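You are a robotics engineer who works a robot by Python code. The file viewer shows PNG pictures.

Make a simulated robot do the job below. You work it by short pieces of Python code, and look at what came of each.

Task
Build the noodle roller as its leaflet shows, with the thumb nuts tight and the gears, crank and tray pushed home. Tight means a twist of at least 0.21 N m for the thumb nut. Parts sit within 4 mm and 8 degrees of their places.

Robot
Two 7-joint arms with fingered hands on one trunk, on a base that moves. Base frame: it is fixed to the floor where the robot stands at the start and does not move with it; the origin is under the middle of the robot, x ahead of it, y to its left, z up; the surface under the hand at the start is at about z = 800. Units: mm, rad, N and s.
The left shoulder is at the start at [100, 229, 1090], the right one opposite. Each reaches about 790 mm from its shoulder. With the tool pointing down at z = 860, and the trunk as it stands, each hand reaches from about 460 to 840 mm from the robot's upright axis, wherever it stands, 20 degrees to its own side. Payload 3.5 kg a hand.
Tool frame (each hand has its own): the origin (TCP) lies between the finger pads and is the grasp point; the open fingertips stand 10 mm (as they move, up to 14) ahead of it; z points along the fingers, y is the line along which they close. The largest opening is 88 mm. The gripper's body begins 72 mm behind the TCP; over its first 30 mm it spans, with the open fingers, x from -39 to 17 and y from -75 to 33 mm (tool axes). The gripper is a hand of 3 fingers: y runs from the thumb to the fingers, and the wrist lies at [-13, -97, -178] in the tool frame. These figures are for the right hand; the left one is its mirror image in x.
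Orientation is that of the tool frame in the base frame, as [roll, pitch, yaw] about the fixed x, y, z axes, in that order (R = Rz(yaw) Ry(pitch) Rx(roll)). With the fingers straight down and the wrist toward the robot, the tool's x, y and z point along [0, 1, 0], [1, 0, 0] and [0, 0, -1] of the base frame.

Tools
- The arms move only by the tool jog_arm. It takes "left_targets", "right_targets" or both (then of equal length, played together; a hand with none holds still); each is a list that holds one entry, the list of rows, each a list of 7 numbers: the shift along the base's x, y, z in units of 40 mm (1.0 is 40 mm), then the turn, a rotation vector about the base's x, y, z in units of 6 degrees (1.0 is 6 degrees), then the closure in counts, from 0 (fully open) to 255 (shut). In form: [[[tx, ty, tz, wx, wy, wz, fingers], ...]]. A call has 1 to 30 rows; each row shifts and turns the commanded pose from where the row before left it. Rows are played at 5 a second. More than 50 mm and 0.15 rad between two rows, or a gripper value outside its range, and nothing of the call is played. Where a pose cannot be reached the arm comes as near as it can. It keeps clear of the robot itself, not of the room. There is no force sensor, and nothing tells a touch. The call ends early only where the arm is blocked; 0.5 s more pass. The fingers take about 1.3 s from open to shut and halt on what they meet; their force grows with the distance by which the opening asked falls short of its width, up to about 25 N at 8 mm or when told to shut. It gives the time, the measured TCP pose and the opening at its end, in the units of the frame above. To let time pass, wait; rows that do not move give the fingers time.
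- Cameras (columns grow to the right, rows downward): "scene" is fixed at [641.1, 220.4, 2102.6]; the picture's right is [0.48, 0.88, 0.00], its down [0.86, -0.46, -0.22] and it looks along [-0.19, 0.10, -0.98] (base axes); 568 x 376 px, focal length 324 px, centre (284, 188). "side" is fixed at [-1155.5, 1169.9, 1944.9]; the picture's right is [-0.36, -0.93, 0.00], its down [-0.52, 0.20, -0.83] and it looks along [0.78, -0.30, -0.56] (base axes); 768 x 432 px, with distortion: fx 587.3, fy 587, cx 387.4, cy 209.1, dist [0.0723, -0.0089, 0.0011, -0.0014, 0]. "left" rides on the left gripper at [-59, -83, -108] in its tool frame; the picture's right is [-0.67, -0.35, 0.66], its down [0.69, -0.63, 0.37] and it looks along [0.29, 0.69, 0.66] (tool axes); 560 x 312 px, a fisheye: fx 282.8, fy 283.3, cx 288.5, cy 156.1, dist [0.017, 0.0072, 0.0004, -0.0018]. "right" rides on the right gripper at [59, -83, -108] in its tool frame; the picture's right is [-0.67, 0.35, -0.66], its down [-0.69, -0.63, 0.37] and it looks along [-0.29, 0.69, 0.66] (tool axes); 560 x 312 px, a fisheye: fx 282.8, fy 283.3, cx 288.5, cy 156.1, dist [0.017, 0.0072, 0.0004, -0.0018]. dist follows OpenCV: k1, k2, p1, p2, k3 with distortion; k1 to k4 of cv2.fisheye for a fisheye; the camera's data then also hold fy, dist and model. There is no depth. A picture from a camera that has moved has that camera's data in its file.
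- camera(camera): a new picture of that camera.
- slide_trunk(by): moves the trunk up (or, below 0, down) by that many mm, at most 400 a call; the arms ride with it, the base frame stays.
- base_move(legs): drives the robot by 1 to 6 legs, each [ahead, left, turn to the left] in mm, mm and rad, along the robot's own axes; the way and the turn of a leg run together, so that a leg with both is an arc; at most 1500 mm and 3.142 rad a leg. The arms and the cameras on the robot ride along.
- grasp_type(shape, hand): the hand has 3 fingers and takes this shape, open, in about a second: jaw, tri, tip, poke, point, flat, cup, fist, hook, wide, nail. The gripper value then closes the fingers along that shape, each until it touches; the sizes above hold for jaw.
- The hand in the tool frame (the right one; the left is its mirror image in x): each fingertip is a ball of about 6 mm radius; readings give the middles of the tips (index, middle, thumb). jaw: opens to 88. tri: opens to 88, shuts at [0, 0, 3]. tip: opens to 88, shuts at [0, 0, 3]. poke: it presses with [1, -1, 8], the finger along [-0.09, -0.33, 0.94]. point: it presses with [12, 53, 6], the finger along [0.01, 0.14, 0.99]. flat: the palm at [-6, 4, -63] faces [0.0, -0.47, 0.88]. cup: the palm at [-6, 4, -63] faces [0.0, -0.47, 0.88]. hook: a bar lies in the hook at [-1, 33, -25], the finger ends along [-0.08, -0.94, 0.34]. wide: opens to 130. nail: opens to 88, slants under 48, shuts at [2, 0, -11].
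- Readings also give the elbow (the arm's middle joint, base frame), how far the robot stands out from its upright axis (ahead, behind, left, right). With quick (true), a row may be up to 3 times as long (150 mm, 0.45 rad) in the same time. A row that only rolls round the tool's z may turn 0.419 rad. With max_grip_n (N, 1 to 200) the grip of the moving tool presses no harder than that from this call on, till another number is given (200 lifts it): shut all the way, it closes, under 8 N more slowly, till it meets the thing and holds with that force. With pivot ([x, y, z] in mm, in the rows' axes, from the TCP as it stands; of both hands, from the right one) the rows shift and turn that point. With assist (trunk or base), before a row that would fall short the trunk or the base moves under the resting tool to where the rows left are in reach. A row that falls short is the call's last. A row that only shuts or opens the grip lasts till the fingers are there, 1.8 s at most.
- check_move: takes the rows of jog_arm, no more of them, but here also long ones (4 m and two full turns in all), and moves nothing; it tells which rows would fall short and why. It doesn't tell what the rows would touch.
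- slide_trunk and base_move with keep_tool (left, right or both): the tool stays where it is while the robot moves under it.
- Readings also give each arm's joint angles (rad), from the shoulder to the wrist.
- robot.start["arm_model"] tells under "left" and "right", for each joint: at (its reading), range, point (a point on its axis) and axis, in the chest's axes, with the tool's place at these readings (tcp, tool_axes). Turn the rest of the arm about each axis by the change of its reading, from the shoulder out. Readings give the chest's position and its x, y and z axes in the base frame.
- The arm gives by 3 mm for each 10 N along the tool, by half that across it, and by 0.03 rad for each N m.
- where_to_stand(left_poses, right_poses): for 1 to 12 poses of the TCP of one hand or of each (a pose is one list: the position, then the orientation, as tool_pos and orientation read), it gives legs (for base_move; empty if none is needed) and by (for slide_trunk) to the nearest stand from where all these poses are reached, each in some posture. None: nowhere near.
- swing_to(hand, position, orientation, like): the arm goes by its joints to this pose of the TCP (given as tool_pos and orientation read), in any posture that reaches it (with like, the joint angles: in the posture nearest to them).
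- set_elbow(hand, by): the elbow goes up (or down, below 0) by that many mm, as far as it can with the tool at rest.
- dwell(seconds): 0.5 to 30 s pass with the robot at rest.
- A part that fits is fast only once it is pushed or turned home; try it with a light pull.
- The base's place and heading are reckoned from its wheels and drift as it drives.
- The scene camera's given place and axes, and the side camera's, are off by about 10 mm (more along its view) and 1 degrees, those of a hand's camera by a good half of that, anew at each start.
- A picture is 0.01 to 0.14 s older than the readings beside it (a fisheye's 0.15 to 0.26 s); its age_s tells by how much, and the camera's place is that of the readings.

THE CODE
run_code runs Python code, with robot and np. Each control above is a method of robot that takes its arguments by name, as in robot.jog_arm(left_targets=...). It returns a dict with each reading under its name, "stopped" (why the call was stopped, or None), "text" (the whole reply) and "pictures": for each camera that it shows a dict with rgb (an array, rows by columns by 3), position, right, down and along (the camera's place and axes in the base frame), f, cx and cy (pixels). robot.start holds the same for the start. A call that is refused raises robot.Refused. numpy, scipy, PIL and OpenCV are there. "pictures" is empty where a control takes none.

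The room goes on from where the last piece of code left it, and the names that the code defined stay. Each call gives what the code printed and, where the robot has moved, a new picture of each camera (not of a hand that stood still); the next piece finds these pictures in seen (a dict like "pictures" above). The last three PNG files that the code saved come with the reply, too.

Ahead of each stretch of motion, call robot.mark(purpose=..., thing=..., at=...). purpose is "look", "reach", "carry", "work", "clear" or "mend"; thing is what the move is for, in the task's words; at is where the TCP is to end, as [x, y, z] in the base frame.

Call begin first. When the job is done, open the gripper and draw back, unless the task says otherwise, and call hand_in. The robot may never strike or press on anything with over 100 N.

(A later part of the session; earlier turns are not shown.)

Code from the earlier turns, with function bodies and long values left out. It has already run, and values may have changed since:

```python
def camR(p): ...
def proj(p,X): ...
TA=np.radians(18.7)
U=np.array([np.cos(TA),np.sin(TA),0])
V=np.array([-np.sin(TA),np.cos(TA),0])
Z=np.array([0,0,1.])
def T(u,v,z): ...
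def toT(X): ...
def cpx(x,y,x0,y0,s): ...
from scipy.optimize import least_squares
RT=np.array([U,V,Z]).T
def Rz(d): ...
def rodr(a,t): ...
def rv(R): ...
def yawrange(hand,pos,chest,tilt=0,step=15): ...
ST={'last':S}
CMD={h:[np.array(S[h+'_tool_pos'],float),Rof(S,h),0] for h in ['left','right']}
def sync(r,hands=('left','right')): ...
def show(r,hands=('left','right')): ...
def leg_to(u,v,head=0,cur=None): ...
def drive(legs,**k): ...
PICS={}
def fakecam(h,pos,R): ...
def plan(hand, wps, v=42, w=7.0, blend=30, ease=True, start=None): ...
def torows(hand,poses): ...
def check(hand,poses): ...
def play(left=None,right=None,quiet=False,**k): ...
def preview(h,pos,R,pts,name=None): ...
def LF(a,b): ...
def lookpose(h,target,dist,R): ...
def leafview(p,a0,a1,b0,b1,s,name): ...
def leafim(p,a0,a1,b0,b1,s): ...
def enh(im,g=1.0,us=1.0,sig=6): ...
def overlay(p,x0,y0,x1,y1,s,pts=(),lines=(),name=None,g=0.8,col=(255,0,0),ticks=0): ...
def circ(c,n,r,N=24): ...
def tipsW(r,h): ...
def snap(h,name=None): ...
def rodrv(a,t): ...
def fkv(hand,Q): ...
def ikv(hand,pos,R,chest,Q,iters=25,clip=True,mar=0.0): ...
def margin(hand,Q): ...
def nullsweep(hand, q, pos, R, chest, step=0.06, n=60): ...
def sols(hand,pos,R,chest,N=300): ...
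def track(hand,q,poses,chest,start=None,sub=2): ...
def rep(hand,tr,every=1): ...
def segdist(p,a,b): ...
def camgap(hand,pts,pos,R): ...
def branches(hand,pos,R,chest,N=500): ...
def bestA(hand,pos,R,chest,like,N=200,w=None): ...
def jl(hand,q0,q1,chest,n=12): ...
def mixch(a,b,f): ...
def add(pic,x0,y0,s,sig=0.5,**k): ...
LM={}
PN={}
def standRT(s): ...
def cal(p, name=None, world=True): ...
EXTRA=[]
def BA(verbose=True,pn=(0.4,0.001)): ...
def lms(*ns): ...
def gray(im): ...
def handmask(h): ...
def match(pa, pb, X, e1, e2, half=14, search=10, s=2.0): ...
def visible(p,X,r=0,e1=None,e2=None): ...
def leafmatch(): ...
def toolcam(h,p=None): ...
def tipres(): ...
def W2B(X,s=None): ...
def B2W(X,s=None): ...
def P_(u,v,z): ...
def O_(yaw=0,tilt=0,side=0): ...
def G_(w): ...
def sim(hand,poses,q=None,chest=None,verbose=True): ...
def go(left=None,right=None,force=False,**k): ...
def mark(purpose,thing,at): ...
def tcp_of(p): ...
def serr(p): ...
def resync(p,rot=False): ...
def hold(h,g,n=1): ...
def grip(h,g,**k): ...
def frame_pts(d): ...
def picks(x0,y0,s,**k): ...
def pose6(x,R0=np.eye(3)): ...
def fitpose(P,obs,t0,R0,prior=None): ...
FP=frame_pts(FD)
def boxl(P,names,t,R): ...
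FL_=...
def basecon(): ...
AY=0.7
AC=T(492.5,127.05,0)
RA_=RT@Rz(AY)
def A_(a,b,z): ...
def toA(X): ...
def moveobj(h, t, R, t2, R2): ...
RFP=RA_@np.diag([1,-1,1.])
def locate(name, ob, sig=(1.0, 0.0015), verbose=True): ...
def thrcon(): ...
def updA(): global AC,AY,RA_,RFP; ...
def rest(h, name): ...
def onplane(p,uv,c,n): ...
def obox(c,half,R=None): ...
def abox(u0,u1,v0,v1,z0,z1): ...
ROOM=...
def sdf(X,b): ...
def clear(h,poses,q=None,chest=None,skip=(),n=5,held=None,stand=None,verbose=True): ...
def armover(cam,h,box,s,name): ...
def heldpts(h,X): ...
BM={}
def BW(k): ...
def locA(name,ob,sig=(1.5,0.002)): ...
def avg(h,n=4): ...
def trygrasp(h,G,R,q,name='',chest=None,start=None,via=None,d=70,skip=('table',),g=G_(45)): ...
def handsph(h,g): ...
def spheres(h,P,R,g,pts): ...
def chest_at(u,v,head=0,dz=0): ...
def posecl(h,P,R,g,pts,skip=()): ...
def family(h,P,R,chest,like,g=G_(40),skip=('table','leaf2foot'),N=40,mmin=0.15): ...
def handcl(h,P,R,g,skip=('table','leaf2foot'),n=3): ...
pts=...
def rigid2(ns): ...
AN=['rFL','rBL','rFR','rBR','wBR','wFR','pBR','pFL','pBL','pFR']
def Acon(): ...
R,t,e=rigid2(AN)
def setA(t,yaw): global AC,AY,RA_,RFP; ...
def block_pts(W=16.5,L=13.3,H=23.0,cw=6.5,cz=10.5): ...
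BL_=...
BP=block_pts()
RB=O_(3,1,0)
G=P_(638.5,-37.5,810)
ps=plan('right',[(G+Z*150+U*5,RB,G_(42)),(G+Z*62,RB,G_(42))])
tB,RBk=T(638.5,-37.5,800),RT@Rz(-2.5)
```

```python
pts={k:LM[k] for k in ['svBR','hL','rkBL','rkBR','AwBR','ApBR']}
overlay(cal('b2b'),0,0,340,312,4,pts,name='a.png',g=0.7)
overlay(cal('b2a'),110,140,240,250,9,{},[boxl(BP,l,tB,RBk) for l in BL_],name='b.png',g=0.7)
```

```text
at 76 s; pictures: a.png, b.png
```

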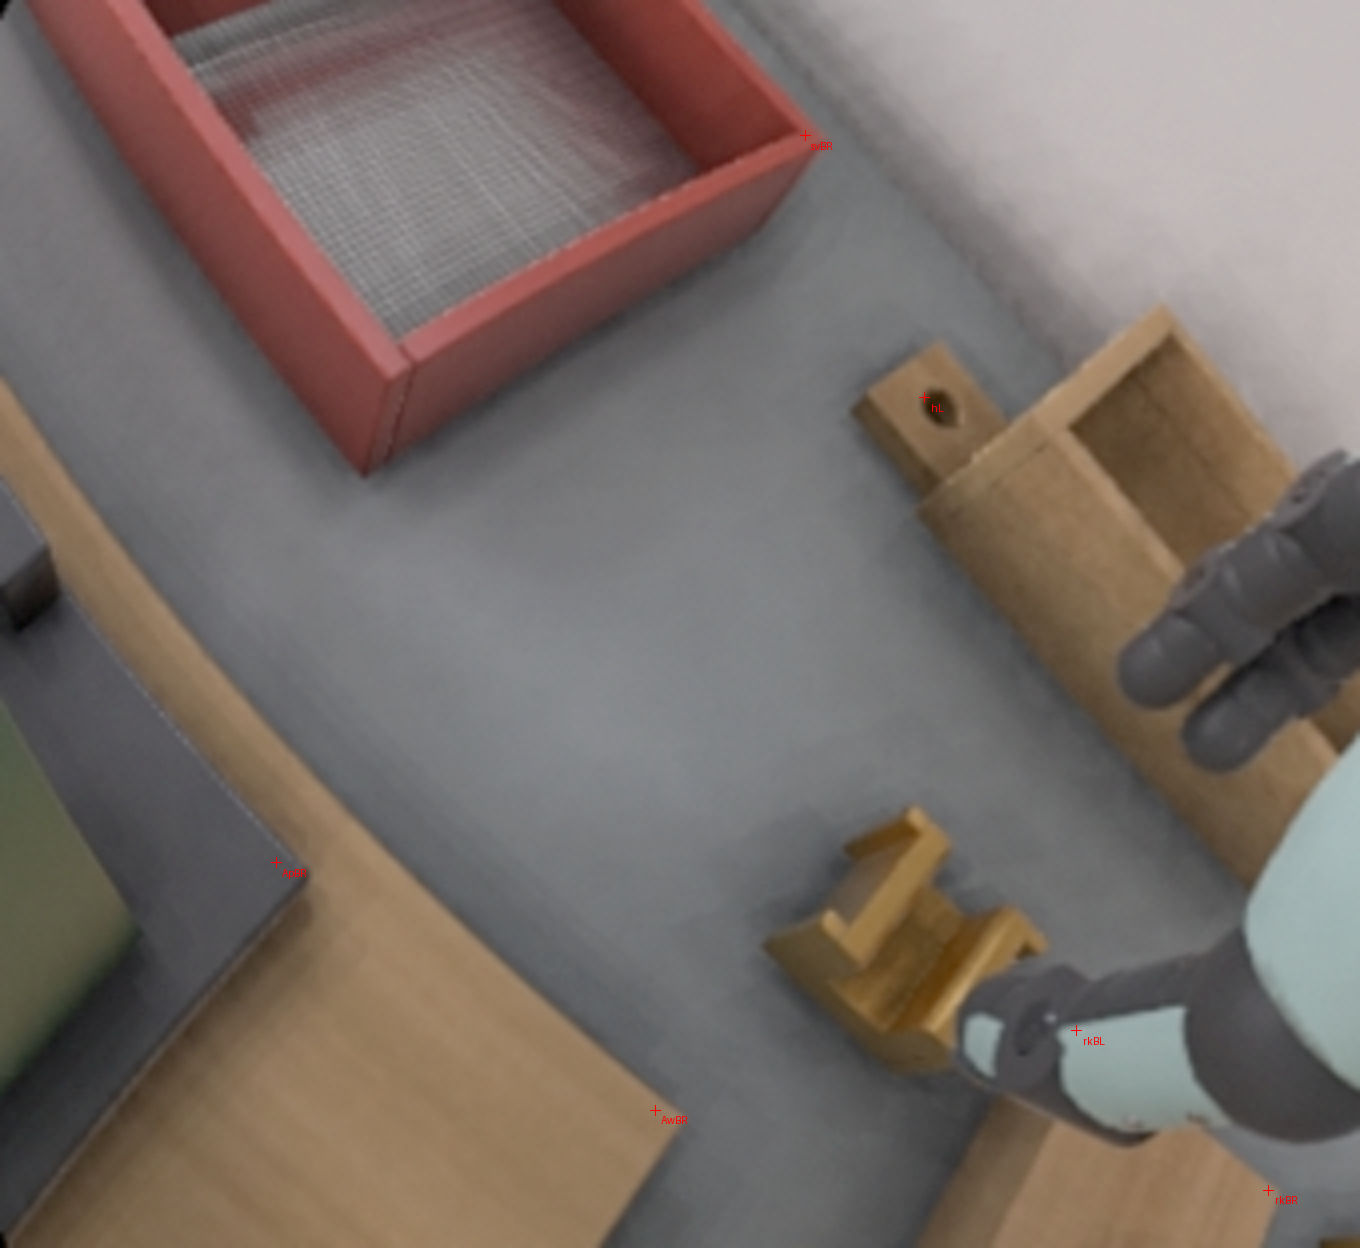

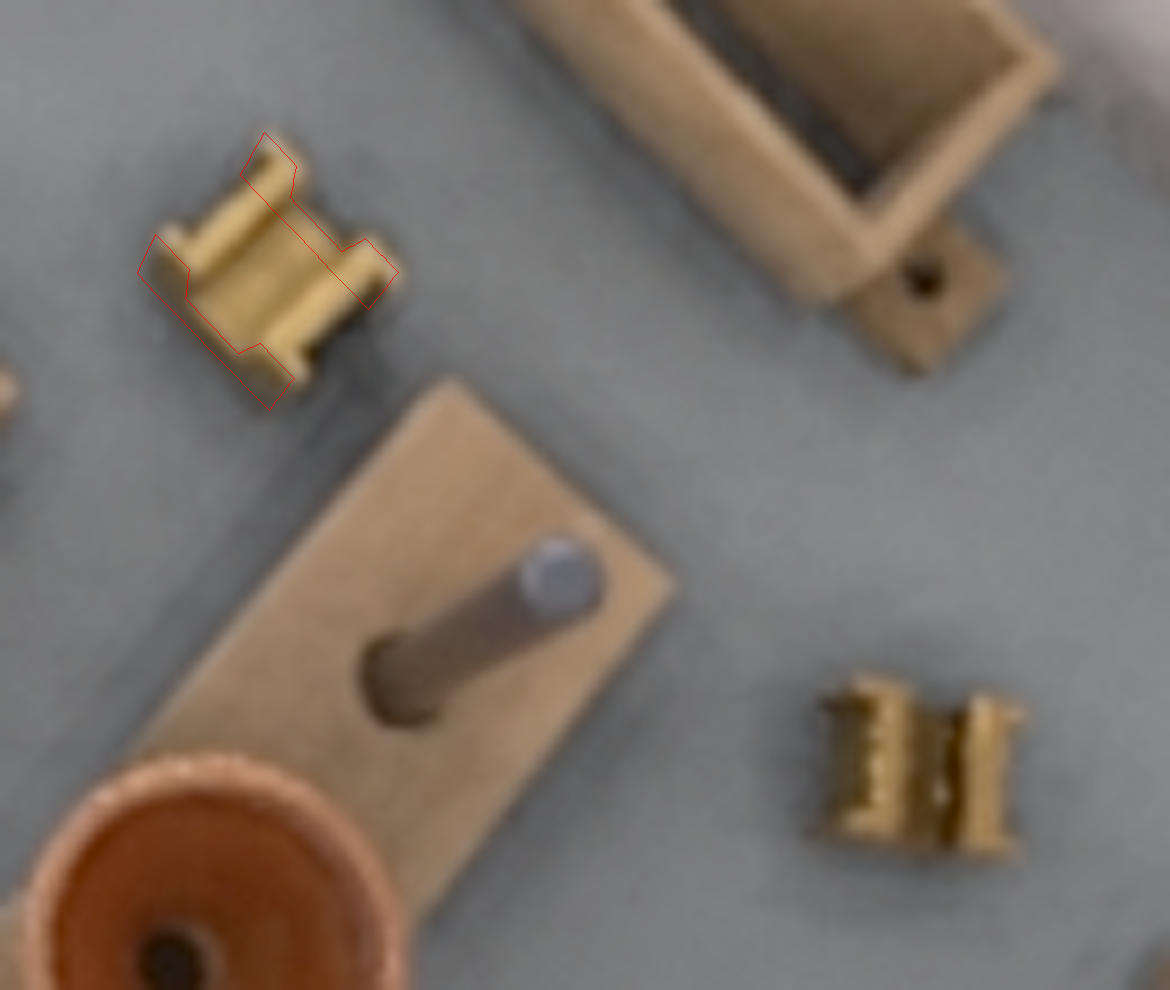

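```python
add('b2b',0,0,4,svBR=(825,140),hL=(940,407),ApBR=(308,873),AwBR=(684,1121),rkBR=(1283,1197))
BA(1,pn=(0.9,0.0015));print(toT(PN['b2b'][:3]),np.degrees(PN['b2b'][3:]),tipres()*2)
print({k:toT(PN[k][:3]).round(1) for k in PN if PICS[k]['cam']=='right'})
BO={'b2b':picks(150,150,9,bFL=(360,776),tFL=(500,717),tBL=(711,459),tBR=(1013,778),bFR=(668,1068),cFL=(515,858),cFR=(636,975),ctFL=(588,830),ctFR=(728,968),cBL=(745,640),cBR=(820,716)),
'b2a':picks(110,140,9,tFL=(160,236),tBL=(272,133),tBR=(404,274),tFR=(297,392),bFL=(140,278),bFR=(268,412)),
'r2':picks(210,95,12,bFL=(145,288),bFR=(303,462),tFL=(222,200),tFR=(402,382),tBL=(325,112),tBR=(480,272),cFL=(222,305),cFR=(285,385))}
PN['r2']=PN['f2lR']
def res(x):
    P=block_pts(*x[:5]);R=RT@Rz(x[8]);t=T(*x[5:8])
    return np.concatenate([(proj(cal(k),[R@P[n]+t for n in ob])-np.array(list(ob.values()))).ravel()*(1 if k=='b2b' else 0.5) for k,ob in BO.items()]+[[(x[7]-800)/0.5]])
s=least_squares(res,[16.5,13.3,23,6.5,10.5,638.5,-37.5,800,-2.5],loss='soft_l1');print(s.x.round(1),s.fun.std())
```

```text
chi2/n 0.22 994
left dt(tool) [  4.9 -11.    3.6] +- [0.5 0.5 0.5] dr [-0.33 -0.44 -0.09] +- [0.07 0.08 0.06]
right dt(tool) [-3.   3.8  4.8] +- [0.7 0.8 0.6] dr [ 0.18 -0.41 -0.06] +- [0.09 0.09 0.08]
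scene [-3.8  7.6 -2.2] [ 0.34  0.29 -0.32]
side [-6.5 -0.4  4.3] [ 0.28 -0.29 -0.32]
stand 0 [ 0.4 -1.7] -0.48 +- [1.2 1.2]
stand 2 [ 0.  -0.2] -0.03 +- [0.7 0.7]
f1j 11 rms 0.92 [('wFR', [1.3, -1.4]), ('n1', [1.3, -1.4])] (array([-0.6,  0.2,  0.4]), array([-0.06,  0.  ,  0.16]))
[-0.64519645  1.7588598  -0.66416017] [-0.0092316  -0.03094871 -0.03803182] [-1.91769194  1.67812471 -0.47195272  0.09384243  1.89803342 -0.83385173  0.23025364 -0.98425488]
{'hiR': array([-0.1, -0.4,  0.2]), 'r1': array([ 0.8, -0.6,  0.2]), 'f2hR': array([-0.2,  0.7,  1. ]), 'f2iR': array([-0.2,  0.7,  1. ]), 'f2jR': array([-0.1,  0.8, -0.6]), 'f2kR': array([-0.1,  0.8, -0.6]), 'f2lR': array([-0.9, -0. , -0.1]), 'r2': array([-0.1,  0.8, -0.6]), 'b2a': array([ 0.1,  0.9, -0.2]), 'a1R': array([ 0. , -0.4, -0.5]), 'a2R': array([ 0.2, -1.2, -0.4]), 'b2b': array([-0.6,  1.8, -0.7])}
[ 16.4  13.4  22.6   5.3  10.2 638.1 -39.3 800.1  -4.4] 0.7051072102173717
at 76 s; pictures: none, as the robot has not moved
```

```python
BP=block_pts(16.4,13.4,22.6,5.5,10.2)
def truetcp(name):
    p=cal(name);h=p['cam'];tc=toolcam(h);R=camR(p).T@camR(tc);return p['position']-R@tc['position'],R
OFF={'left':np.zeros(3),'right':np.zeros(3)}
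def setoff(name):
    h=PICS[name]['cam'];P,R=truetcp(name);OFF[h]=P-B2W(CMD[h][0]);print('off',toT(OFF[h]).round(1),np.degrees(RT.T@rv(R@(standRT(ST['stand'])[0]@CMD[h][1]).T)).round(2))
def Pw(h,X): return W2B(np.array(X)-OFF[h])
_hs=handsph
def handsph(h,g):
    n,X,r_=_hs(h,g);sx=1 if h=='right' else -1;X[-2]=[67*sx,-88,-115];r_[-2]=15;return n,X,r_
ROOM['rackpin']=abox(594,604,-103,-93,800,914)
setoff('b2b')
RB=O_(0,1.5,6);G=Pw('right',T(638.1,-39.3,810))
ps=plan('right',[(G+Z*35-V*3,RB,G_(40)),(G,RB,G_(40))],v=16,blend=10);clear('right',ps,n=6)
r=go(right=ps+[(G,RB,255)],max_grip_n=8);print(r['right_fingertips'])
rest('right','b2g')
overlay(cal('b2g'),170,110,340,280,8,{},[boxl(BP,l,T(638.1,-39.3,800),RT@Rz(-4.4)) for l in BL_],name='a.png',g=0.7)
```

```text
off [ 2.   1.9 -1. ] [-0.29  0.01 -0.09]
  clear: [('rackpin', (-5, 'palm', 4)), ('table', (1, 'thumb', 4)), ('frameR', (14, 'cam', 4)), ('rod54-74', (15, 'cam', 0)), ('hopper', (17, 'fing', 3)), ('wood', (17, 'thumb', 4))]
right ok rows 6 min margin 1.02 j3 row 4 err 0.1 camgap 100 max dq 0.05 elbow zmin 1065 end elb [ 362. -287. 1065.] q [ 1.69  0.69 -1.55  1.35  1.26 -1.07  1.64]
t 78.9 stopped None base [-45.6, 7.7, 0.326] chest [2.1, 24.0, 1069.0]
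right T [635.7 -40.9 811.4] err [-0.5  0.1  0.4] rot err [-0.04  0.03  0.08] w 24.3 elb [ 360. -291. 1067.] q [ 1.68  0.71 -1.53  1.38  1.25 -1.09  1.65]
[[5.0, 18.0, 2.9], [-9.4, 18.8, 3.4], [0.5, -16.9, 3.1]]
right settled [635.1 -41.3 811.2] err [-1.  -0.2  0.2] [-0.12  0.02  0.  ]
at 79 s; pictures: scene, right, side, a.png
```

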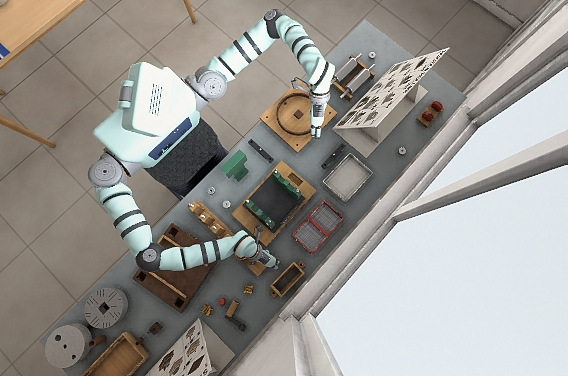

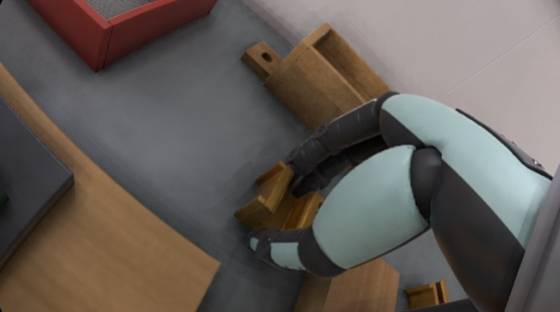

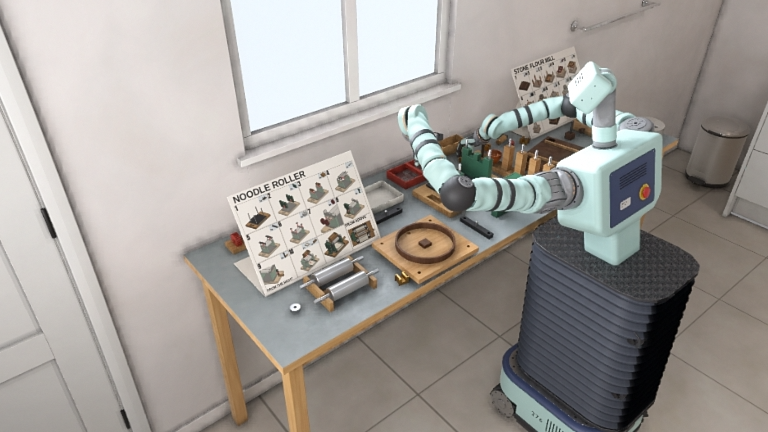

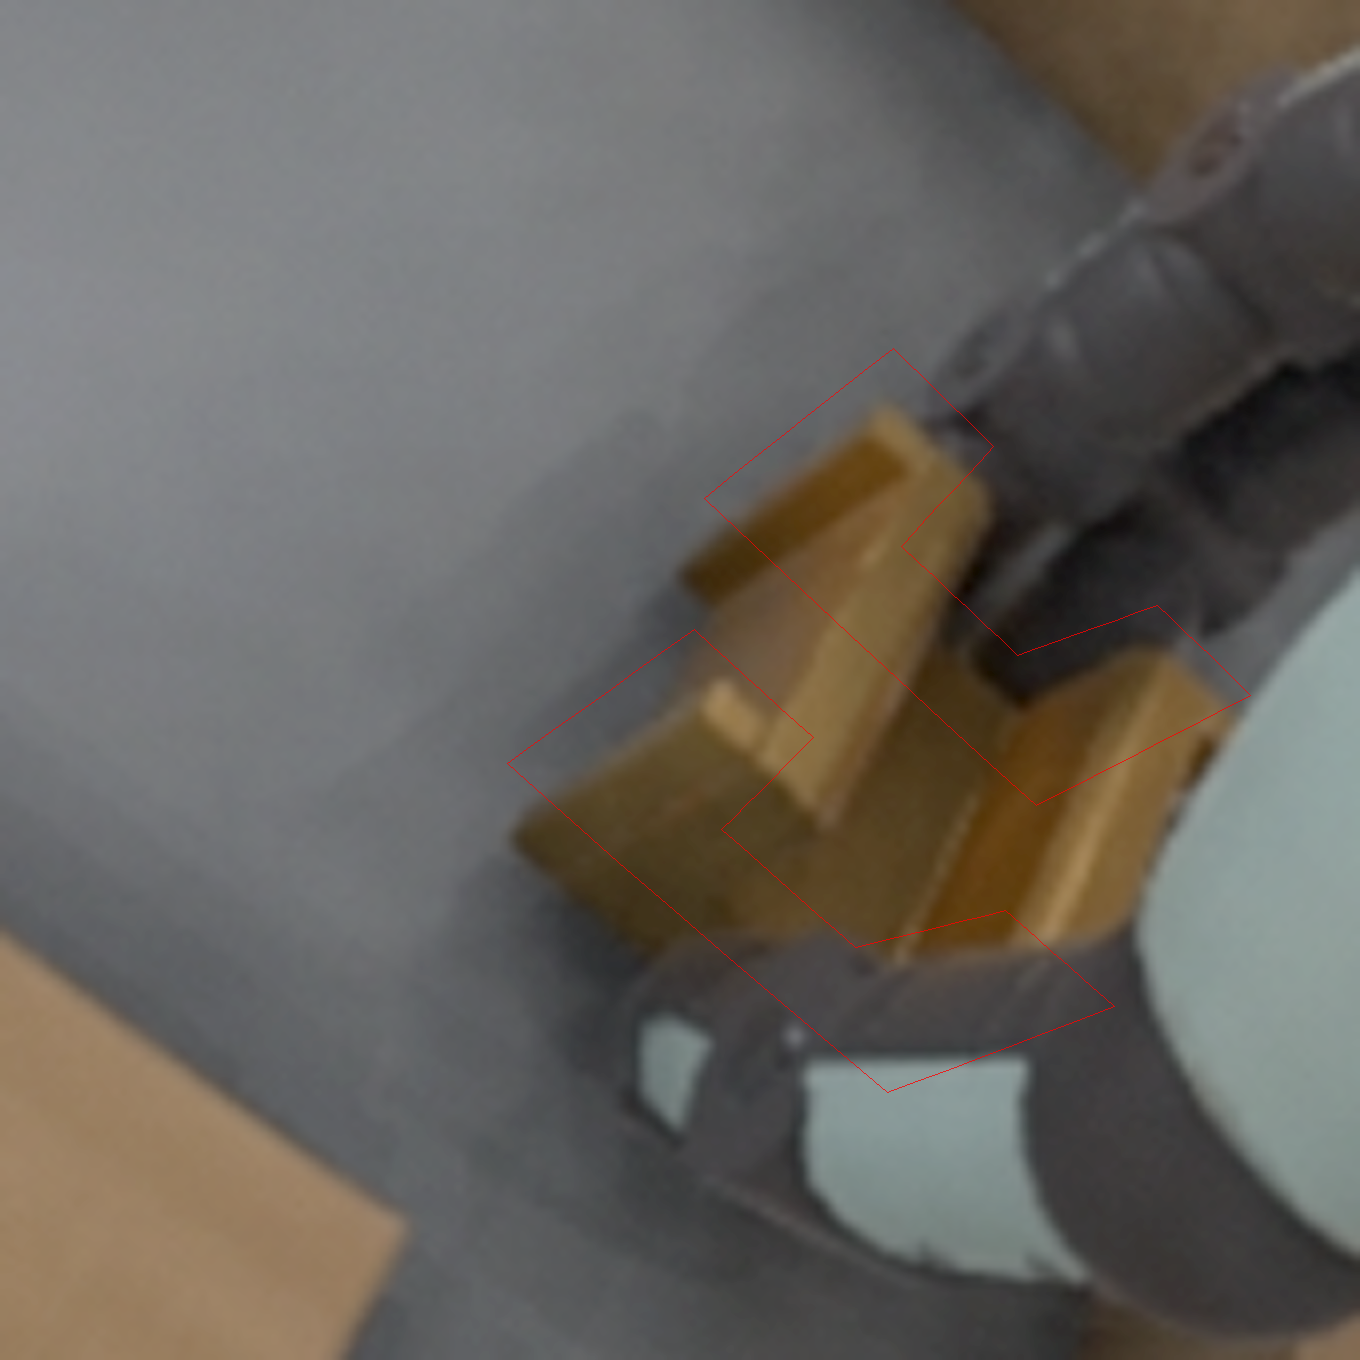

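```python
def go(left=None,right=None,force=False,cl=None,skip=(),held=None,**k):
    for h,ps_ in(('left',left),('right',right)):
        if ps_:
            ok,_=sim(h,ps_)
            o=clear(h,ps_,skip=skip,held=held,n=4)
            if cl is not None and o[0][1][0]<cl: ok=False
            c=check(h,ps_).split('\n')[0]
            if c!='every row is in reach': print(c);ok=False
            if not ok and not force: raise RuntimeError('path not ok')
    return play(left=left,right=right,**k)
overlay(cal('b2g'),0,0,340,312,4,pts,name='b.png',g=0.7)
G,RB=CMD['right'][:2]
tB,RBk=T(638.1,-39.3,800),RT@Rz(-2)
t2,R2=A_(22.3,74.5,941),RA_@Rz(90)
P1,R1=moveobj('right',tB-OFF['right'],RBk,t2,R2)
mark('carry','bearing block',P1-Z*33)
ps=plan('right',[(G+Z*60+V*3,RB),(G+Z*185,RB),(P_(580,110,1015),Rz(55)@RB),(P1+Z*45,R1),(P1,R1)],v=38,blend=35)
r=go(right=ps,skip=('table','rackpin'),cl=5);print(r['right_fingertips'])
rest('right','b2h');snap('left','b2hL')
def frl(b): return [boxl(FP,l,A_(0,b,832),RFP) for l in FL_+[['tBR','tiBR','soBR','siBR','mBR','mBL','siBL','soBL','tiBL','tBL']]]
overlay(cal('b2h'),0,0,380,312,4,{k:BW(k) for k in ['rFL','rBL','pFL','pBL','wFL','wBL']},[boxl(BP,l,t2,R2) for l in BL_]+frl(74.5),name='a.png',g=0.7)
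overlay(cal('b2hL'),280,0,460,150,7,{k:BW(k) for k in ['rFL','rBL','pFL','pBL']},[boxl(BP,l,t2,R2) for l in BL_]+frl(74.5),name='c.png',g=0.7)
```

```text
right ok rows 21 min margin 0.50 j2 row 20 err 0.0 camgap 86 max dq 0.14 elbow zmin 1075 end elb [ 352. -103. 1084.] q [ 1.87  0.1  -0.98  0.65  2.28 -1.53 -0.27]
  clear: [('frameL', (9, 'fing', 20)), ('rod5474', (13, 'fing', 19)), ('rack', (17, 'fing', 0)), ('rod54-74', (19, 'cam', 0))]
t 84.3 stopped None base [-45.6, 7.8, 0.326] chest [1.0, 25.4, 1070.7]
right T [516.4 200.2 950.2] err [ 1.9 -1.4 -0.8] rot err [ 0.03 -0.1  -0.22] w 24.1 elb [ 353. -109. 1080.] q [ 1.84  0.11 -0.94  0.69  2.24 -1.54 -0.24]
[[5.0, 18.0, 2.9], [-9.3, 17.6, 2.5], [1.3, -16.9, 2.3]]
right settled [515.3 201.6 951.8] err [0.7 0.2 0.8] [ 0.11 -0.11 -0.16]
at 84 s; pictures: scene, right, side, b.png, a.png, c.png
```

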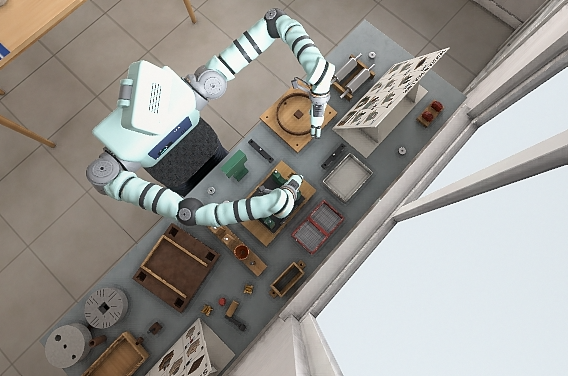

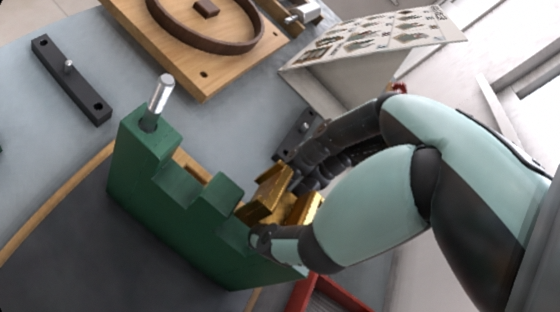

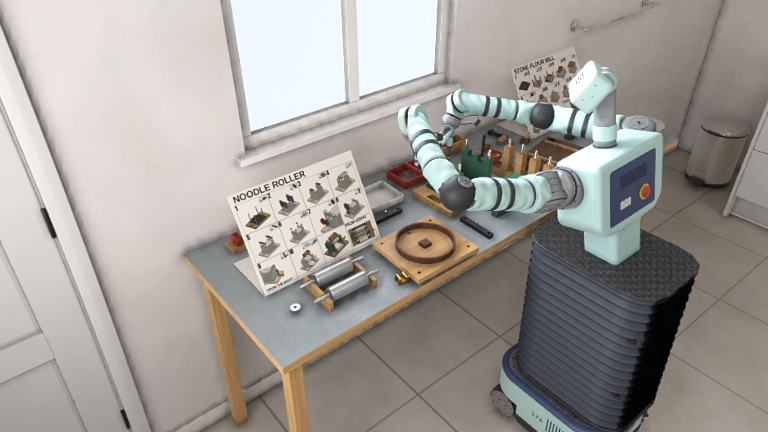

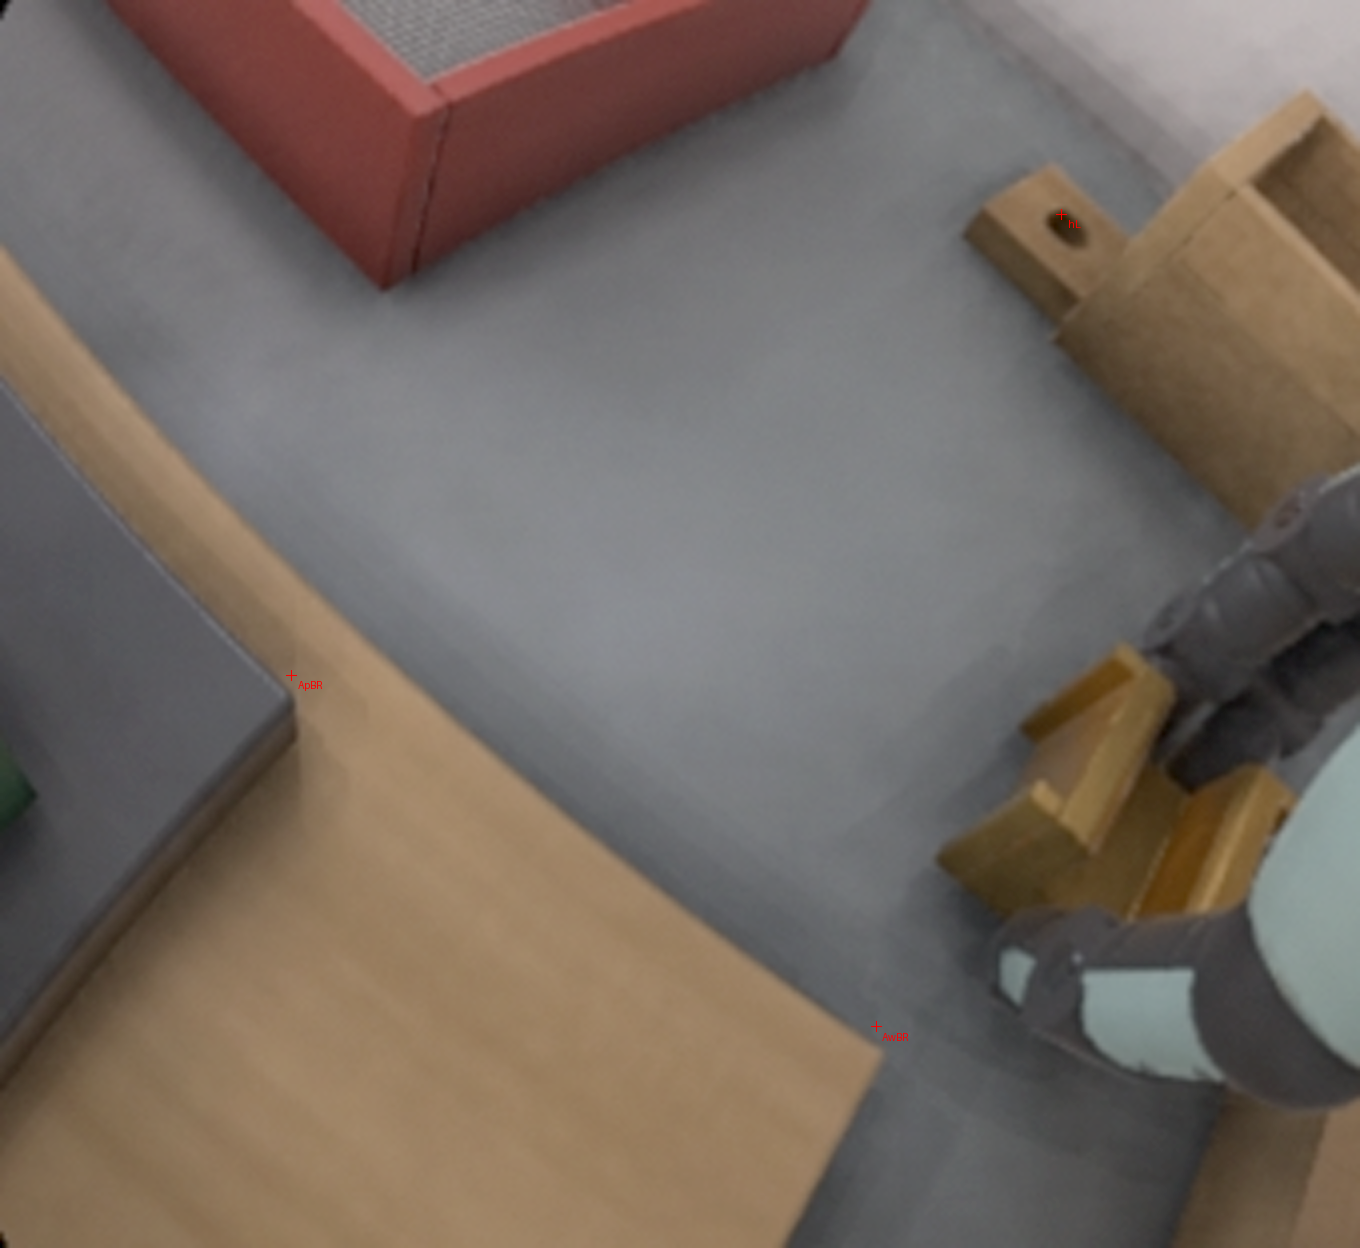

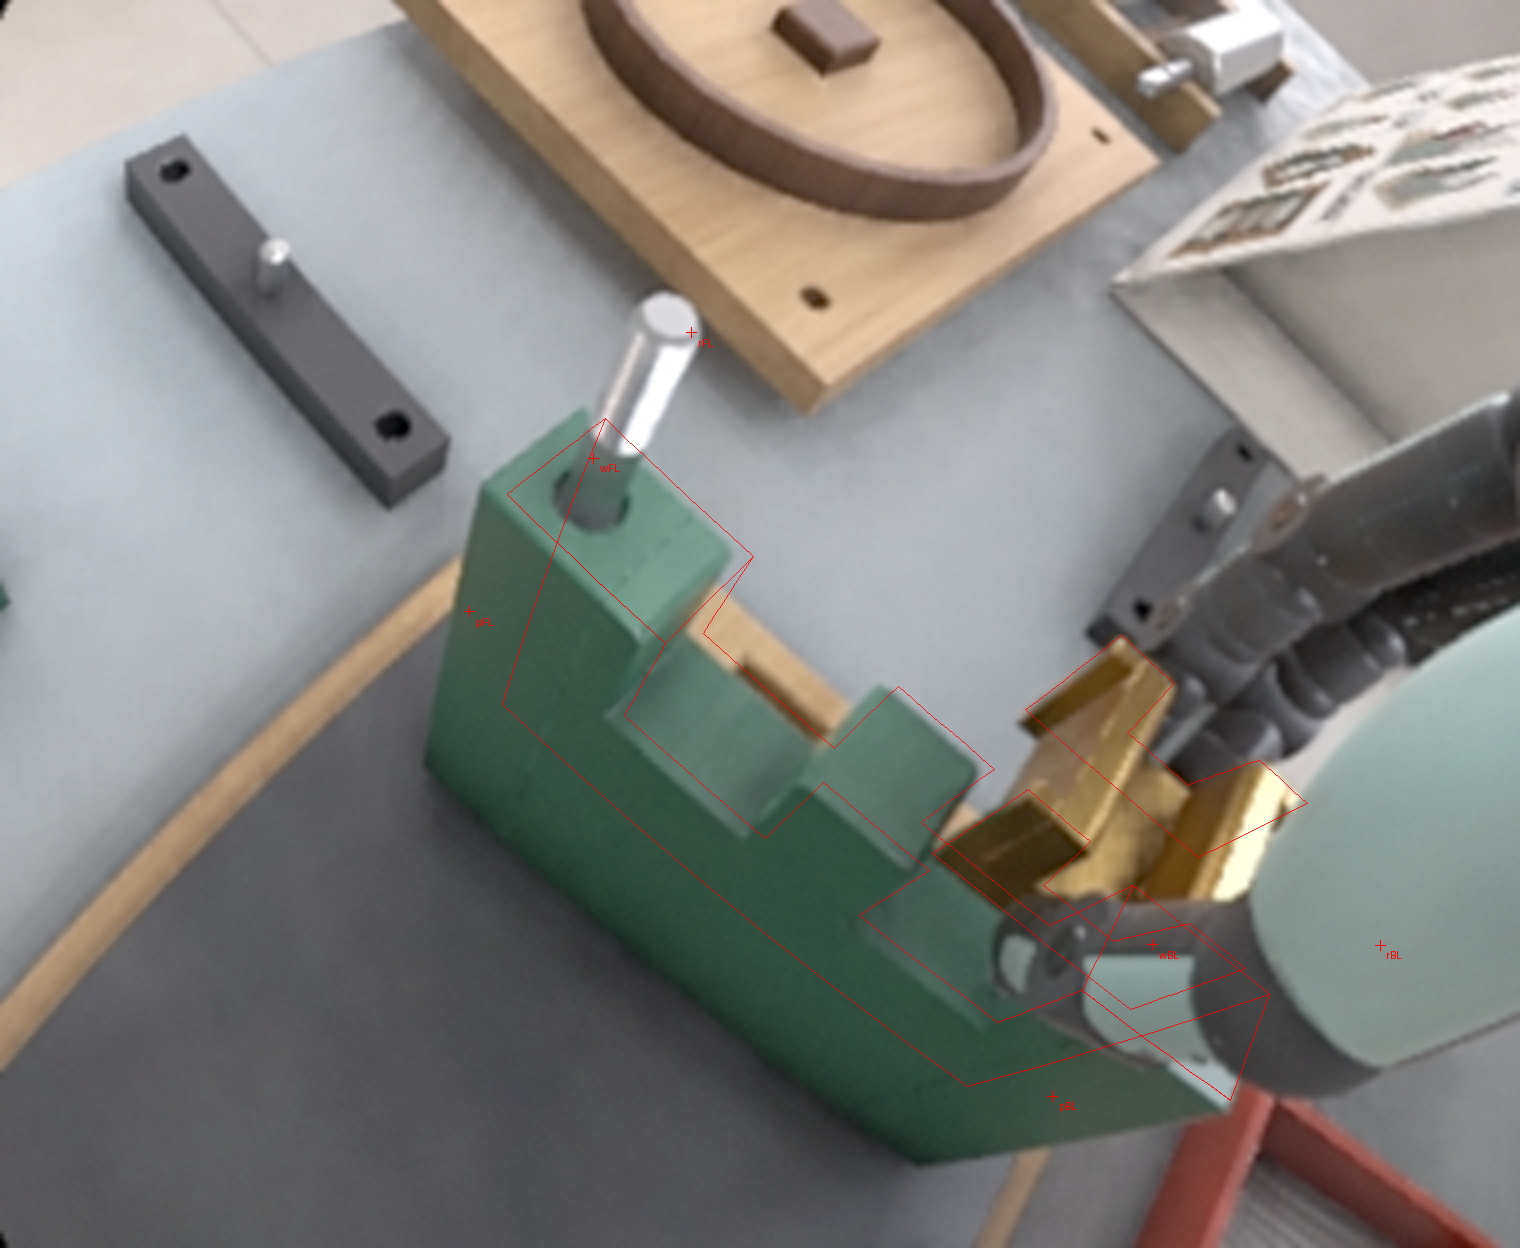

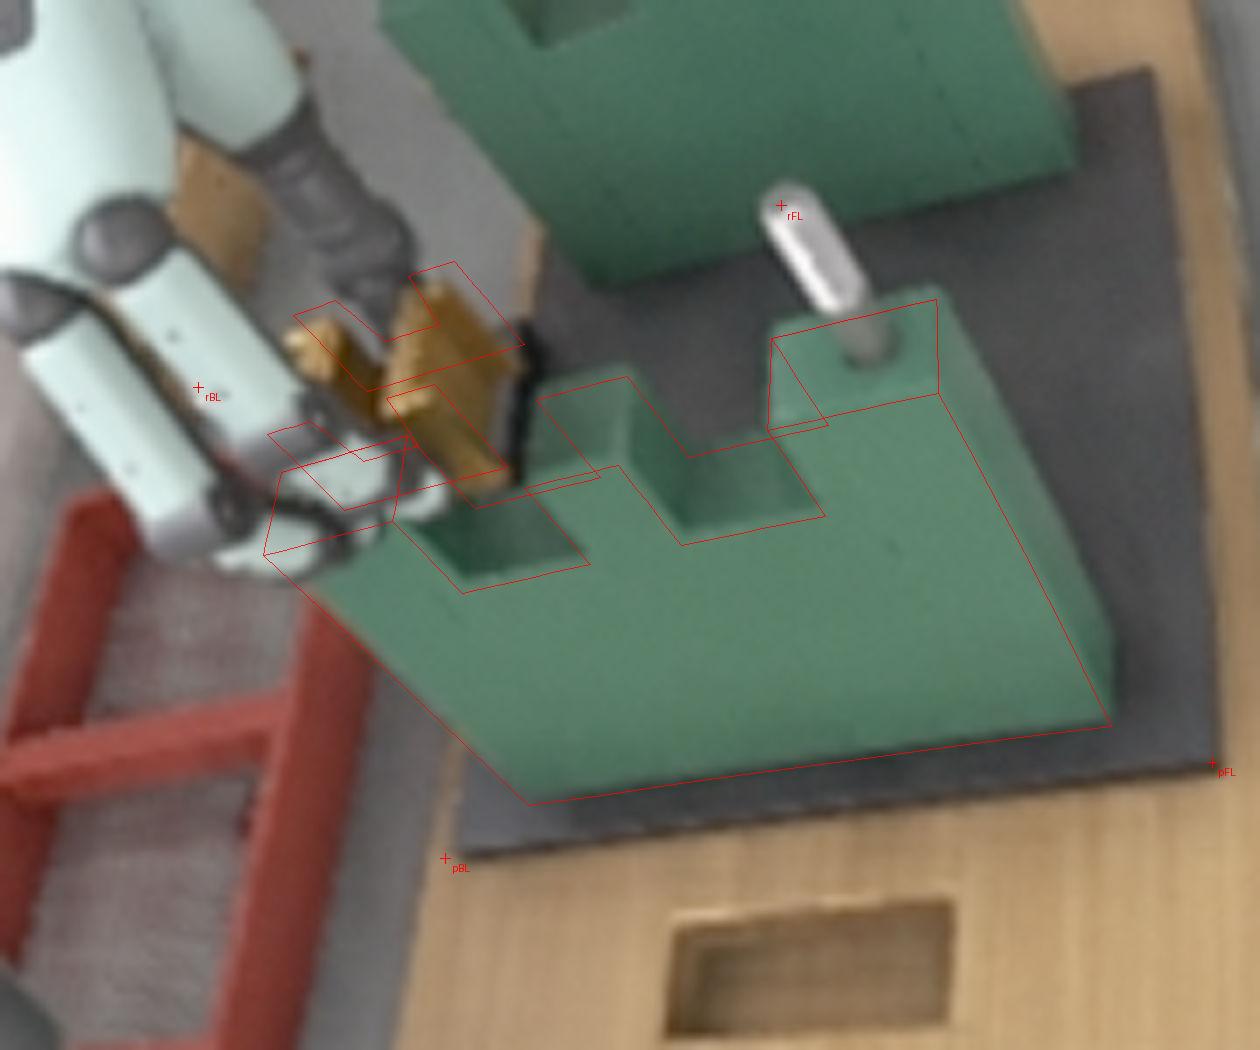

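```python
print({k:(np.round(toT(v[0]),0).tolist(),np.round(v[1],0).tolist()) for k,v in ROOM.items()})
```

```text
{'leaflet': ([531.0, 738.0, 936.0], [3.0, 212.0, 153.0]), 'leafback': ([582.0, 745.0, 880.0], [62.0, 135.0, 80.0]), 'wall': ([856.0, 250.0, 1250.0], [44.0, 1750.0, 1250.0]), 'sill': ([804.0, 385.0, 1039.0], [26.0, 535.0, 11.0]), 'table': ([508.0, 100.0, 780.0], [304.0, 950.0, 20.0]), 'guard': ([294.0, 125.0, 872.0], [32.0, 60.0, 72.0]), 'mill': ([314.0, 465.0, 830.0], [114.0, 125.0, 30.0]), 'rack': ([446.0, -100.0, 809.0], [202.0, 28.0, 9.0]), 'posts': ([384.0, -98.0, 864.0], [104.0, 16.0, 64.0]), 'rackpin': ([599.0, -98.0, 857.0], [5.0, 5.0, 57.0]), 'rollers': ([352.0, 768.0, 835.0], [72.0, 112.0, 35.0]), 'tray': ([645.0, 415.0, 814.0], [65.0, 90.0, 14.0]), 'sieve': ([688.0, 172.0, 818.0], [58.0, 98.0, 18.0]), 'hopper': ([735.0, -55.0, 825.0], [35.0, 90.0, 25.0]), 'millbase': ([385.0, -312.0, 825.0], [140.0, 148.0, 25.0]), 'leaf2': ([657.0, -591.0, 935.0], [3.0, 210.0, 153.0]), 'wood': ([493.0, 127.0, 813.0], [95.0, 150.0, 20.0]), 'frameL': ([492.0, 201.0, 882.0], [65.0, 10.0, 50.0]), 'rod-54-74': ([440.0, 51.0, 900.0], [4.0, 4.0, 67.0]), 'rod-5474': ([438.0, 200.0, 900.0], [4.0, 4.0, 67.0]), 'rod54-74': ([548.0, 53.0, 900.0], [4.0, 4.0, 67.0]), 'rod5474': ([546.0, 202.0, 900.0], [4.0, 4.0, 67.0]), 'frameR': ([494.0, 52.0, 882.0], [65.0, 10.0, 50.0]), 'postpins': ([384.0, -97.0, 876.0], [93.0, 5.0, 76.0]), 'bowl': ([541.0, -99.0, 830.0], [31.0, 31.0, 30.0]), 'leaf2foot': ([678.0, -590.0, 803.0], [98.0, 210.0, 3.0]), 'crank': ([688.0, -279.0, 812.0], [54.0, 36.0, 12.0]), 'redcap': ([607.0, -282.0, 808.0], [15.0, 15.0, 8.0])}
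at 84 s; pictures: none, as the robot has not moved
```

```python
print(BM); print(BL_)
print('t2',toT(t2), 'CMD',toT(B2W(CMD['right'][0])), 'OFF',toT(OFF['right']))
pR=cal('b2h');pL=cal('b2hL')
bl=[boxl(BP,l,t2,R2) for l in BL_]
overlay(pR,100,40,420,312,4,[],frl(74.5)+bl,name='o1.png')
print(proj(pL,[t2]))
c=proj(pL,[t2])[0].astype(int)
overlay(pL,max(c[0]-70,0),max(c[1]-60,0),c[0]+70,min(c[1]+60,312),8,[],frl(74.5)+bl,name='o2.png');print(max(c[0]-70,0),max(c[1]-60,0))
```

```text
{'rFL': [-54.2, 74.5, 966.7], 'eFL': [-54.2, 74.5, 947.3], 'bFL': [-54.2, 74.5, 832], 'pFL': [-84.2, 94.6, 832], 'rFR': [-54.2, -74.5, 966.7], 'eFR': [-54.2, -74.5, 947.3], 'bFR': [-54.2, -74.5, 832], 'pFR': [-84.2, -94.6, 832], 'rBL': [54.2, 74.5, 966.7], 'eBL': [54.2, 74.5, 947.3], 'bBL': [54.2, 74.5, 832], 'pBL': [84.2, 94.6, 832], 'rBR': [54.2, -74.5, 966.7], 'eBR': [54.2, -74.5, 947.3], 'bBR': [54.2, -74.5, 832], 'pBR': [84.2, -94.6, 832], 'wFL': array([-95.38453861, 150.46764696, 825.50731238]), 'wBL': array([ 94.35332412, 150.36659575, 825.52880197]), 'wFR': array([ -95.48608482, -149.06417449,  825.51354837]), 'wBR': array([  94.24336595, -149.11608173,  825.50776907]), 'kFL': array([-31.47133362, 140.89244056, 825.4893331 ]), 'kBL': array([ 29.47350438, 140.85873626, 825.51060674]), 'kFR': array([-31.42305517, 114.3996867 , 825.50525463]), 'kBR': array([ 29.48130693, 114.35054548, 825.51262167])}
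[['bFL', 'bFR', 'tFR', 'ctFR', 'cFR', 'cFL', 'ctFL', 'tFL', 'bFL'], ['bBL', 'bBR', 'tBR', 'ctBR', 'cBR', 'cBL', 'ctBL', 'tBL', 'bBL']]
t2 [514.64450349 201.37618426 941.        ] CMD [514.64450349 201.37618426 951.        ] OFF [ 2.04073683  1.86171827 -1.02783278]
[[341.60875003  60.62190447]]
271 0
at 84 s; pictures: o1.png, o2.png
```

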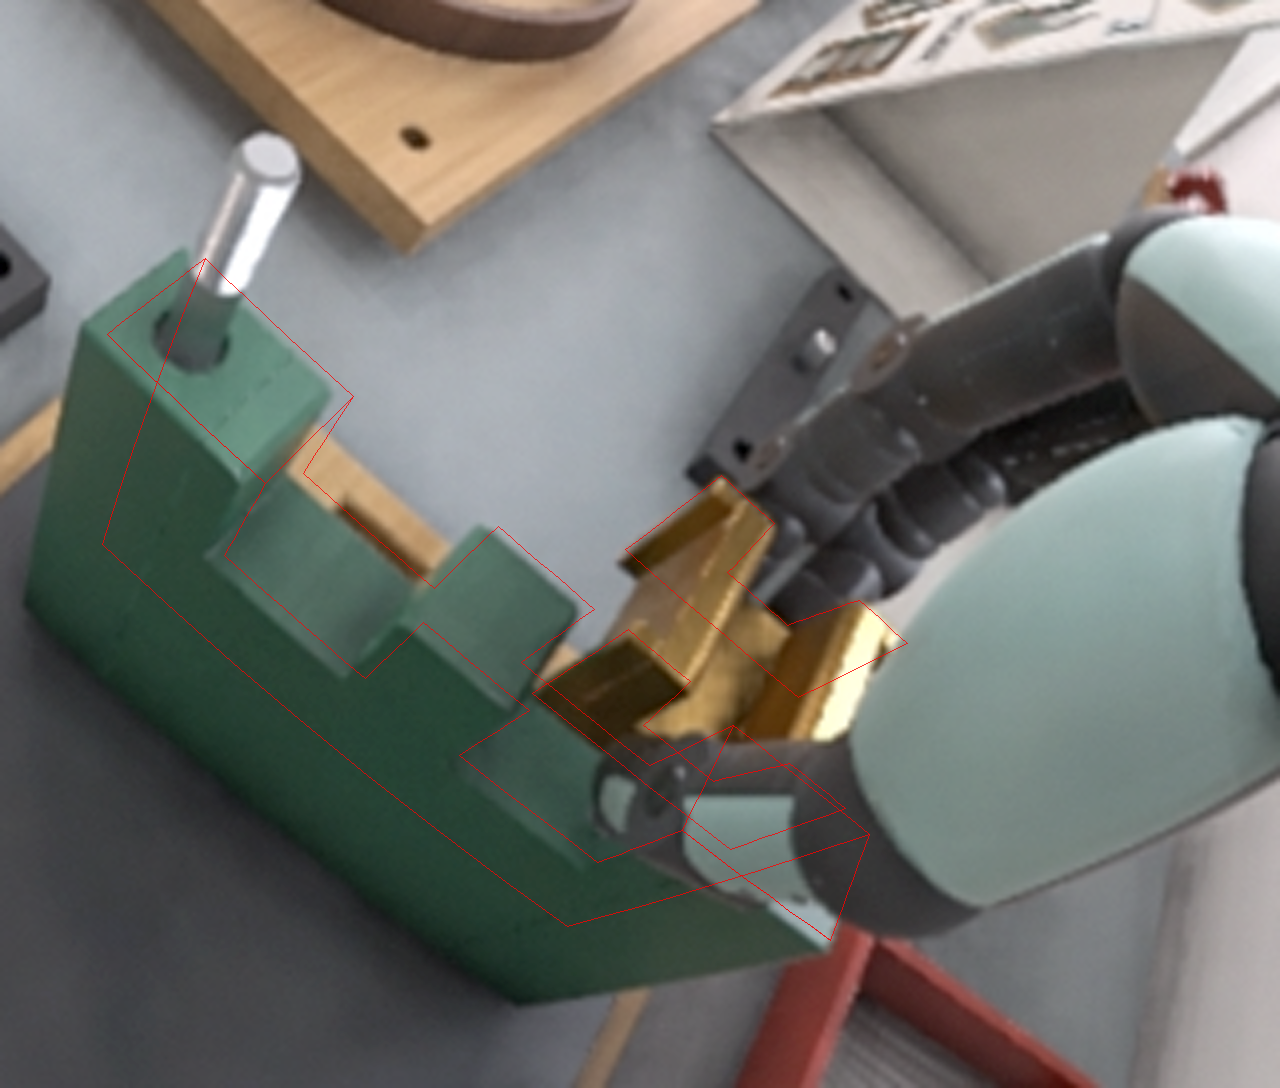

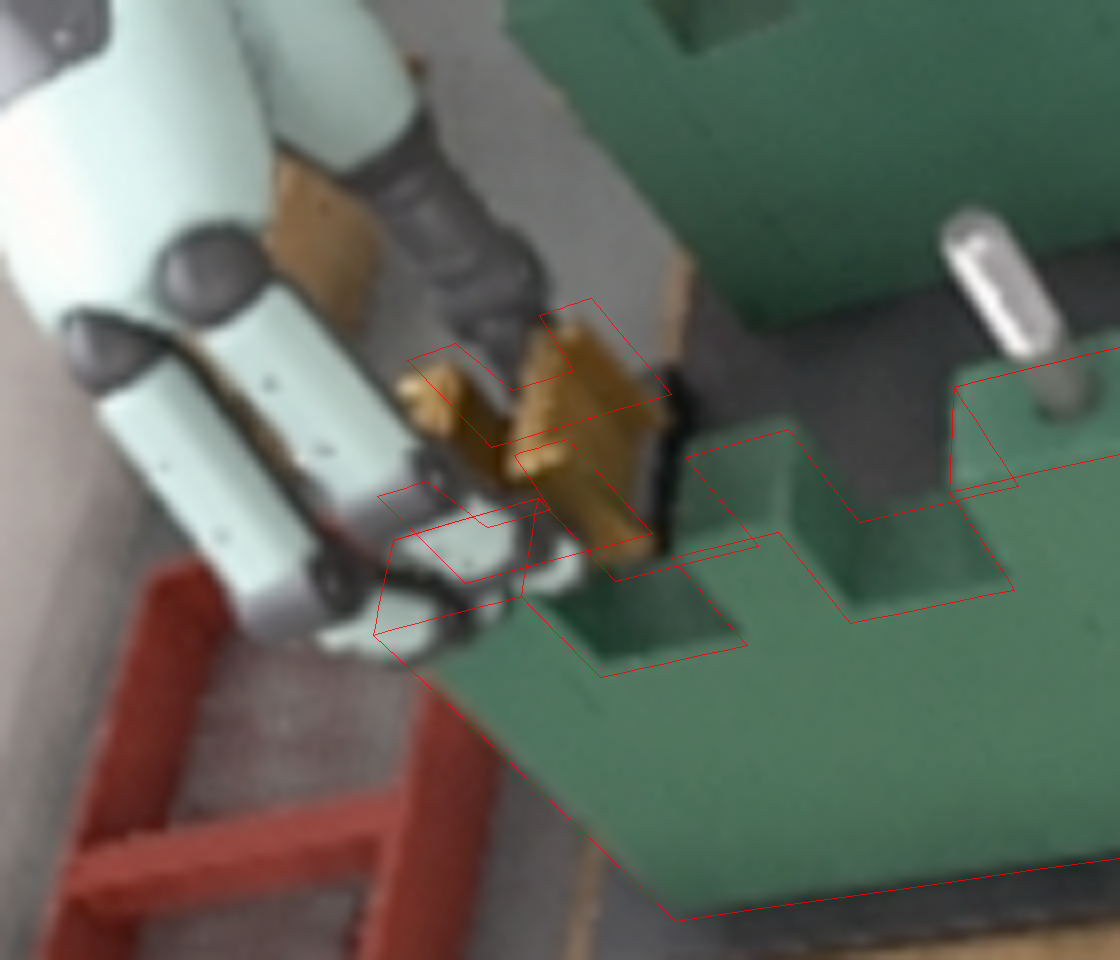

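```python
def FW(n,b): return A_(0,b,832)+RFP@FP[n]
def locF(name,b,ob,extra={},sig=(2.0,0.003)):
    d={tuple(FW(k,b)):v for k,v in ob.items()};d.update(extra);locate(name,d,sig)
fR=picks(0,0,4,tFR=(583,409),tBR=(481,484),tiFR=(733,548),tiBR=(640,641),soBR=(605,715),siBR=(745,838),mFR=(881,685),mBR=(805,786),mFL=(977,768),mBL=(910,869),bBR=(424,765),bBL=(918,1164),tBL=(1229,1108))
locF('b2h',74.5,fR,{tuple(BW('rFL')):np.array(cpx(670,316,0,0,4))})
fL=picks(271,0,8,tiFR=(950,482),mFR=(790,530),siFR=(857,615),soFR=(1010,580),mFL=(675,555),siFL=(740,632),soFL=(607,665),mBR=(788,418),tiBR=(950,372),bFL=(675,920))
locF('b2hL',74.5,fL,{tuple(BW('rFL')):np.array(cpx(972,235,271,0,8))})
oR=picks(0,0,4,bFL=(933,857),tFL=(1022,795),tBL=(1120,637),ctFL=(1088,852),ctBR=(1262,765))
oR.update(picks(100,40,4,bBL=(618,565)))
oL=picks(271,0,8,tBL=(540,448),tFL=(572,315),bFL=(672,408),bBL=(650,555))
def prB(R2,s=0.03): return lambda t,R: rv(R@R2.T)/s*0.5
tb,Rb=fitpose(BP,{'b2h':oR,'b2hL':oL},t2,R2,prB(R2))
print(toA(tb).round(1),np.degrees(RA_.T@rv(Rb@R2.T)).round(1))
bl=[boxl(BP,l,tb,Rb) for l in BL_]
overlay(cal('b2h'),200,140,340,260,9,[],frl(74.5)+bl,name='o1.png')
overlay(cal('b2hL'),311,20,401,100,13,[],frl(74.5)+bl,name='o2.png')
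```

```text
locate b2h [ 2.1  3.1 -2.4] [-0.03  0.03  0.  ] rms px 0.55
locate b2hL [0.3 1.7 0.7] [-0.02 -0.09  0.02] rms px 0.67
rms 1.08 max 2.90 t [517.  203.3 939.2] sd [0.3 0.3 0.3] [0.6  0.68 0.44]
[[-0.01  -1.    -0.006]
 [ 1.    -0.01  -0.002]
 [ 0.002 -0.006  1.   ]]
[ 24.6  76.4 939.2] [ 0.1 -0.3 -0.2]
at 84 s; pictures: o1.png, o2.png
```

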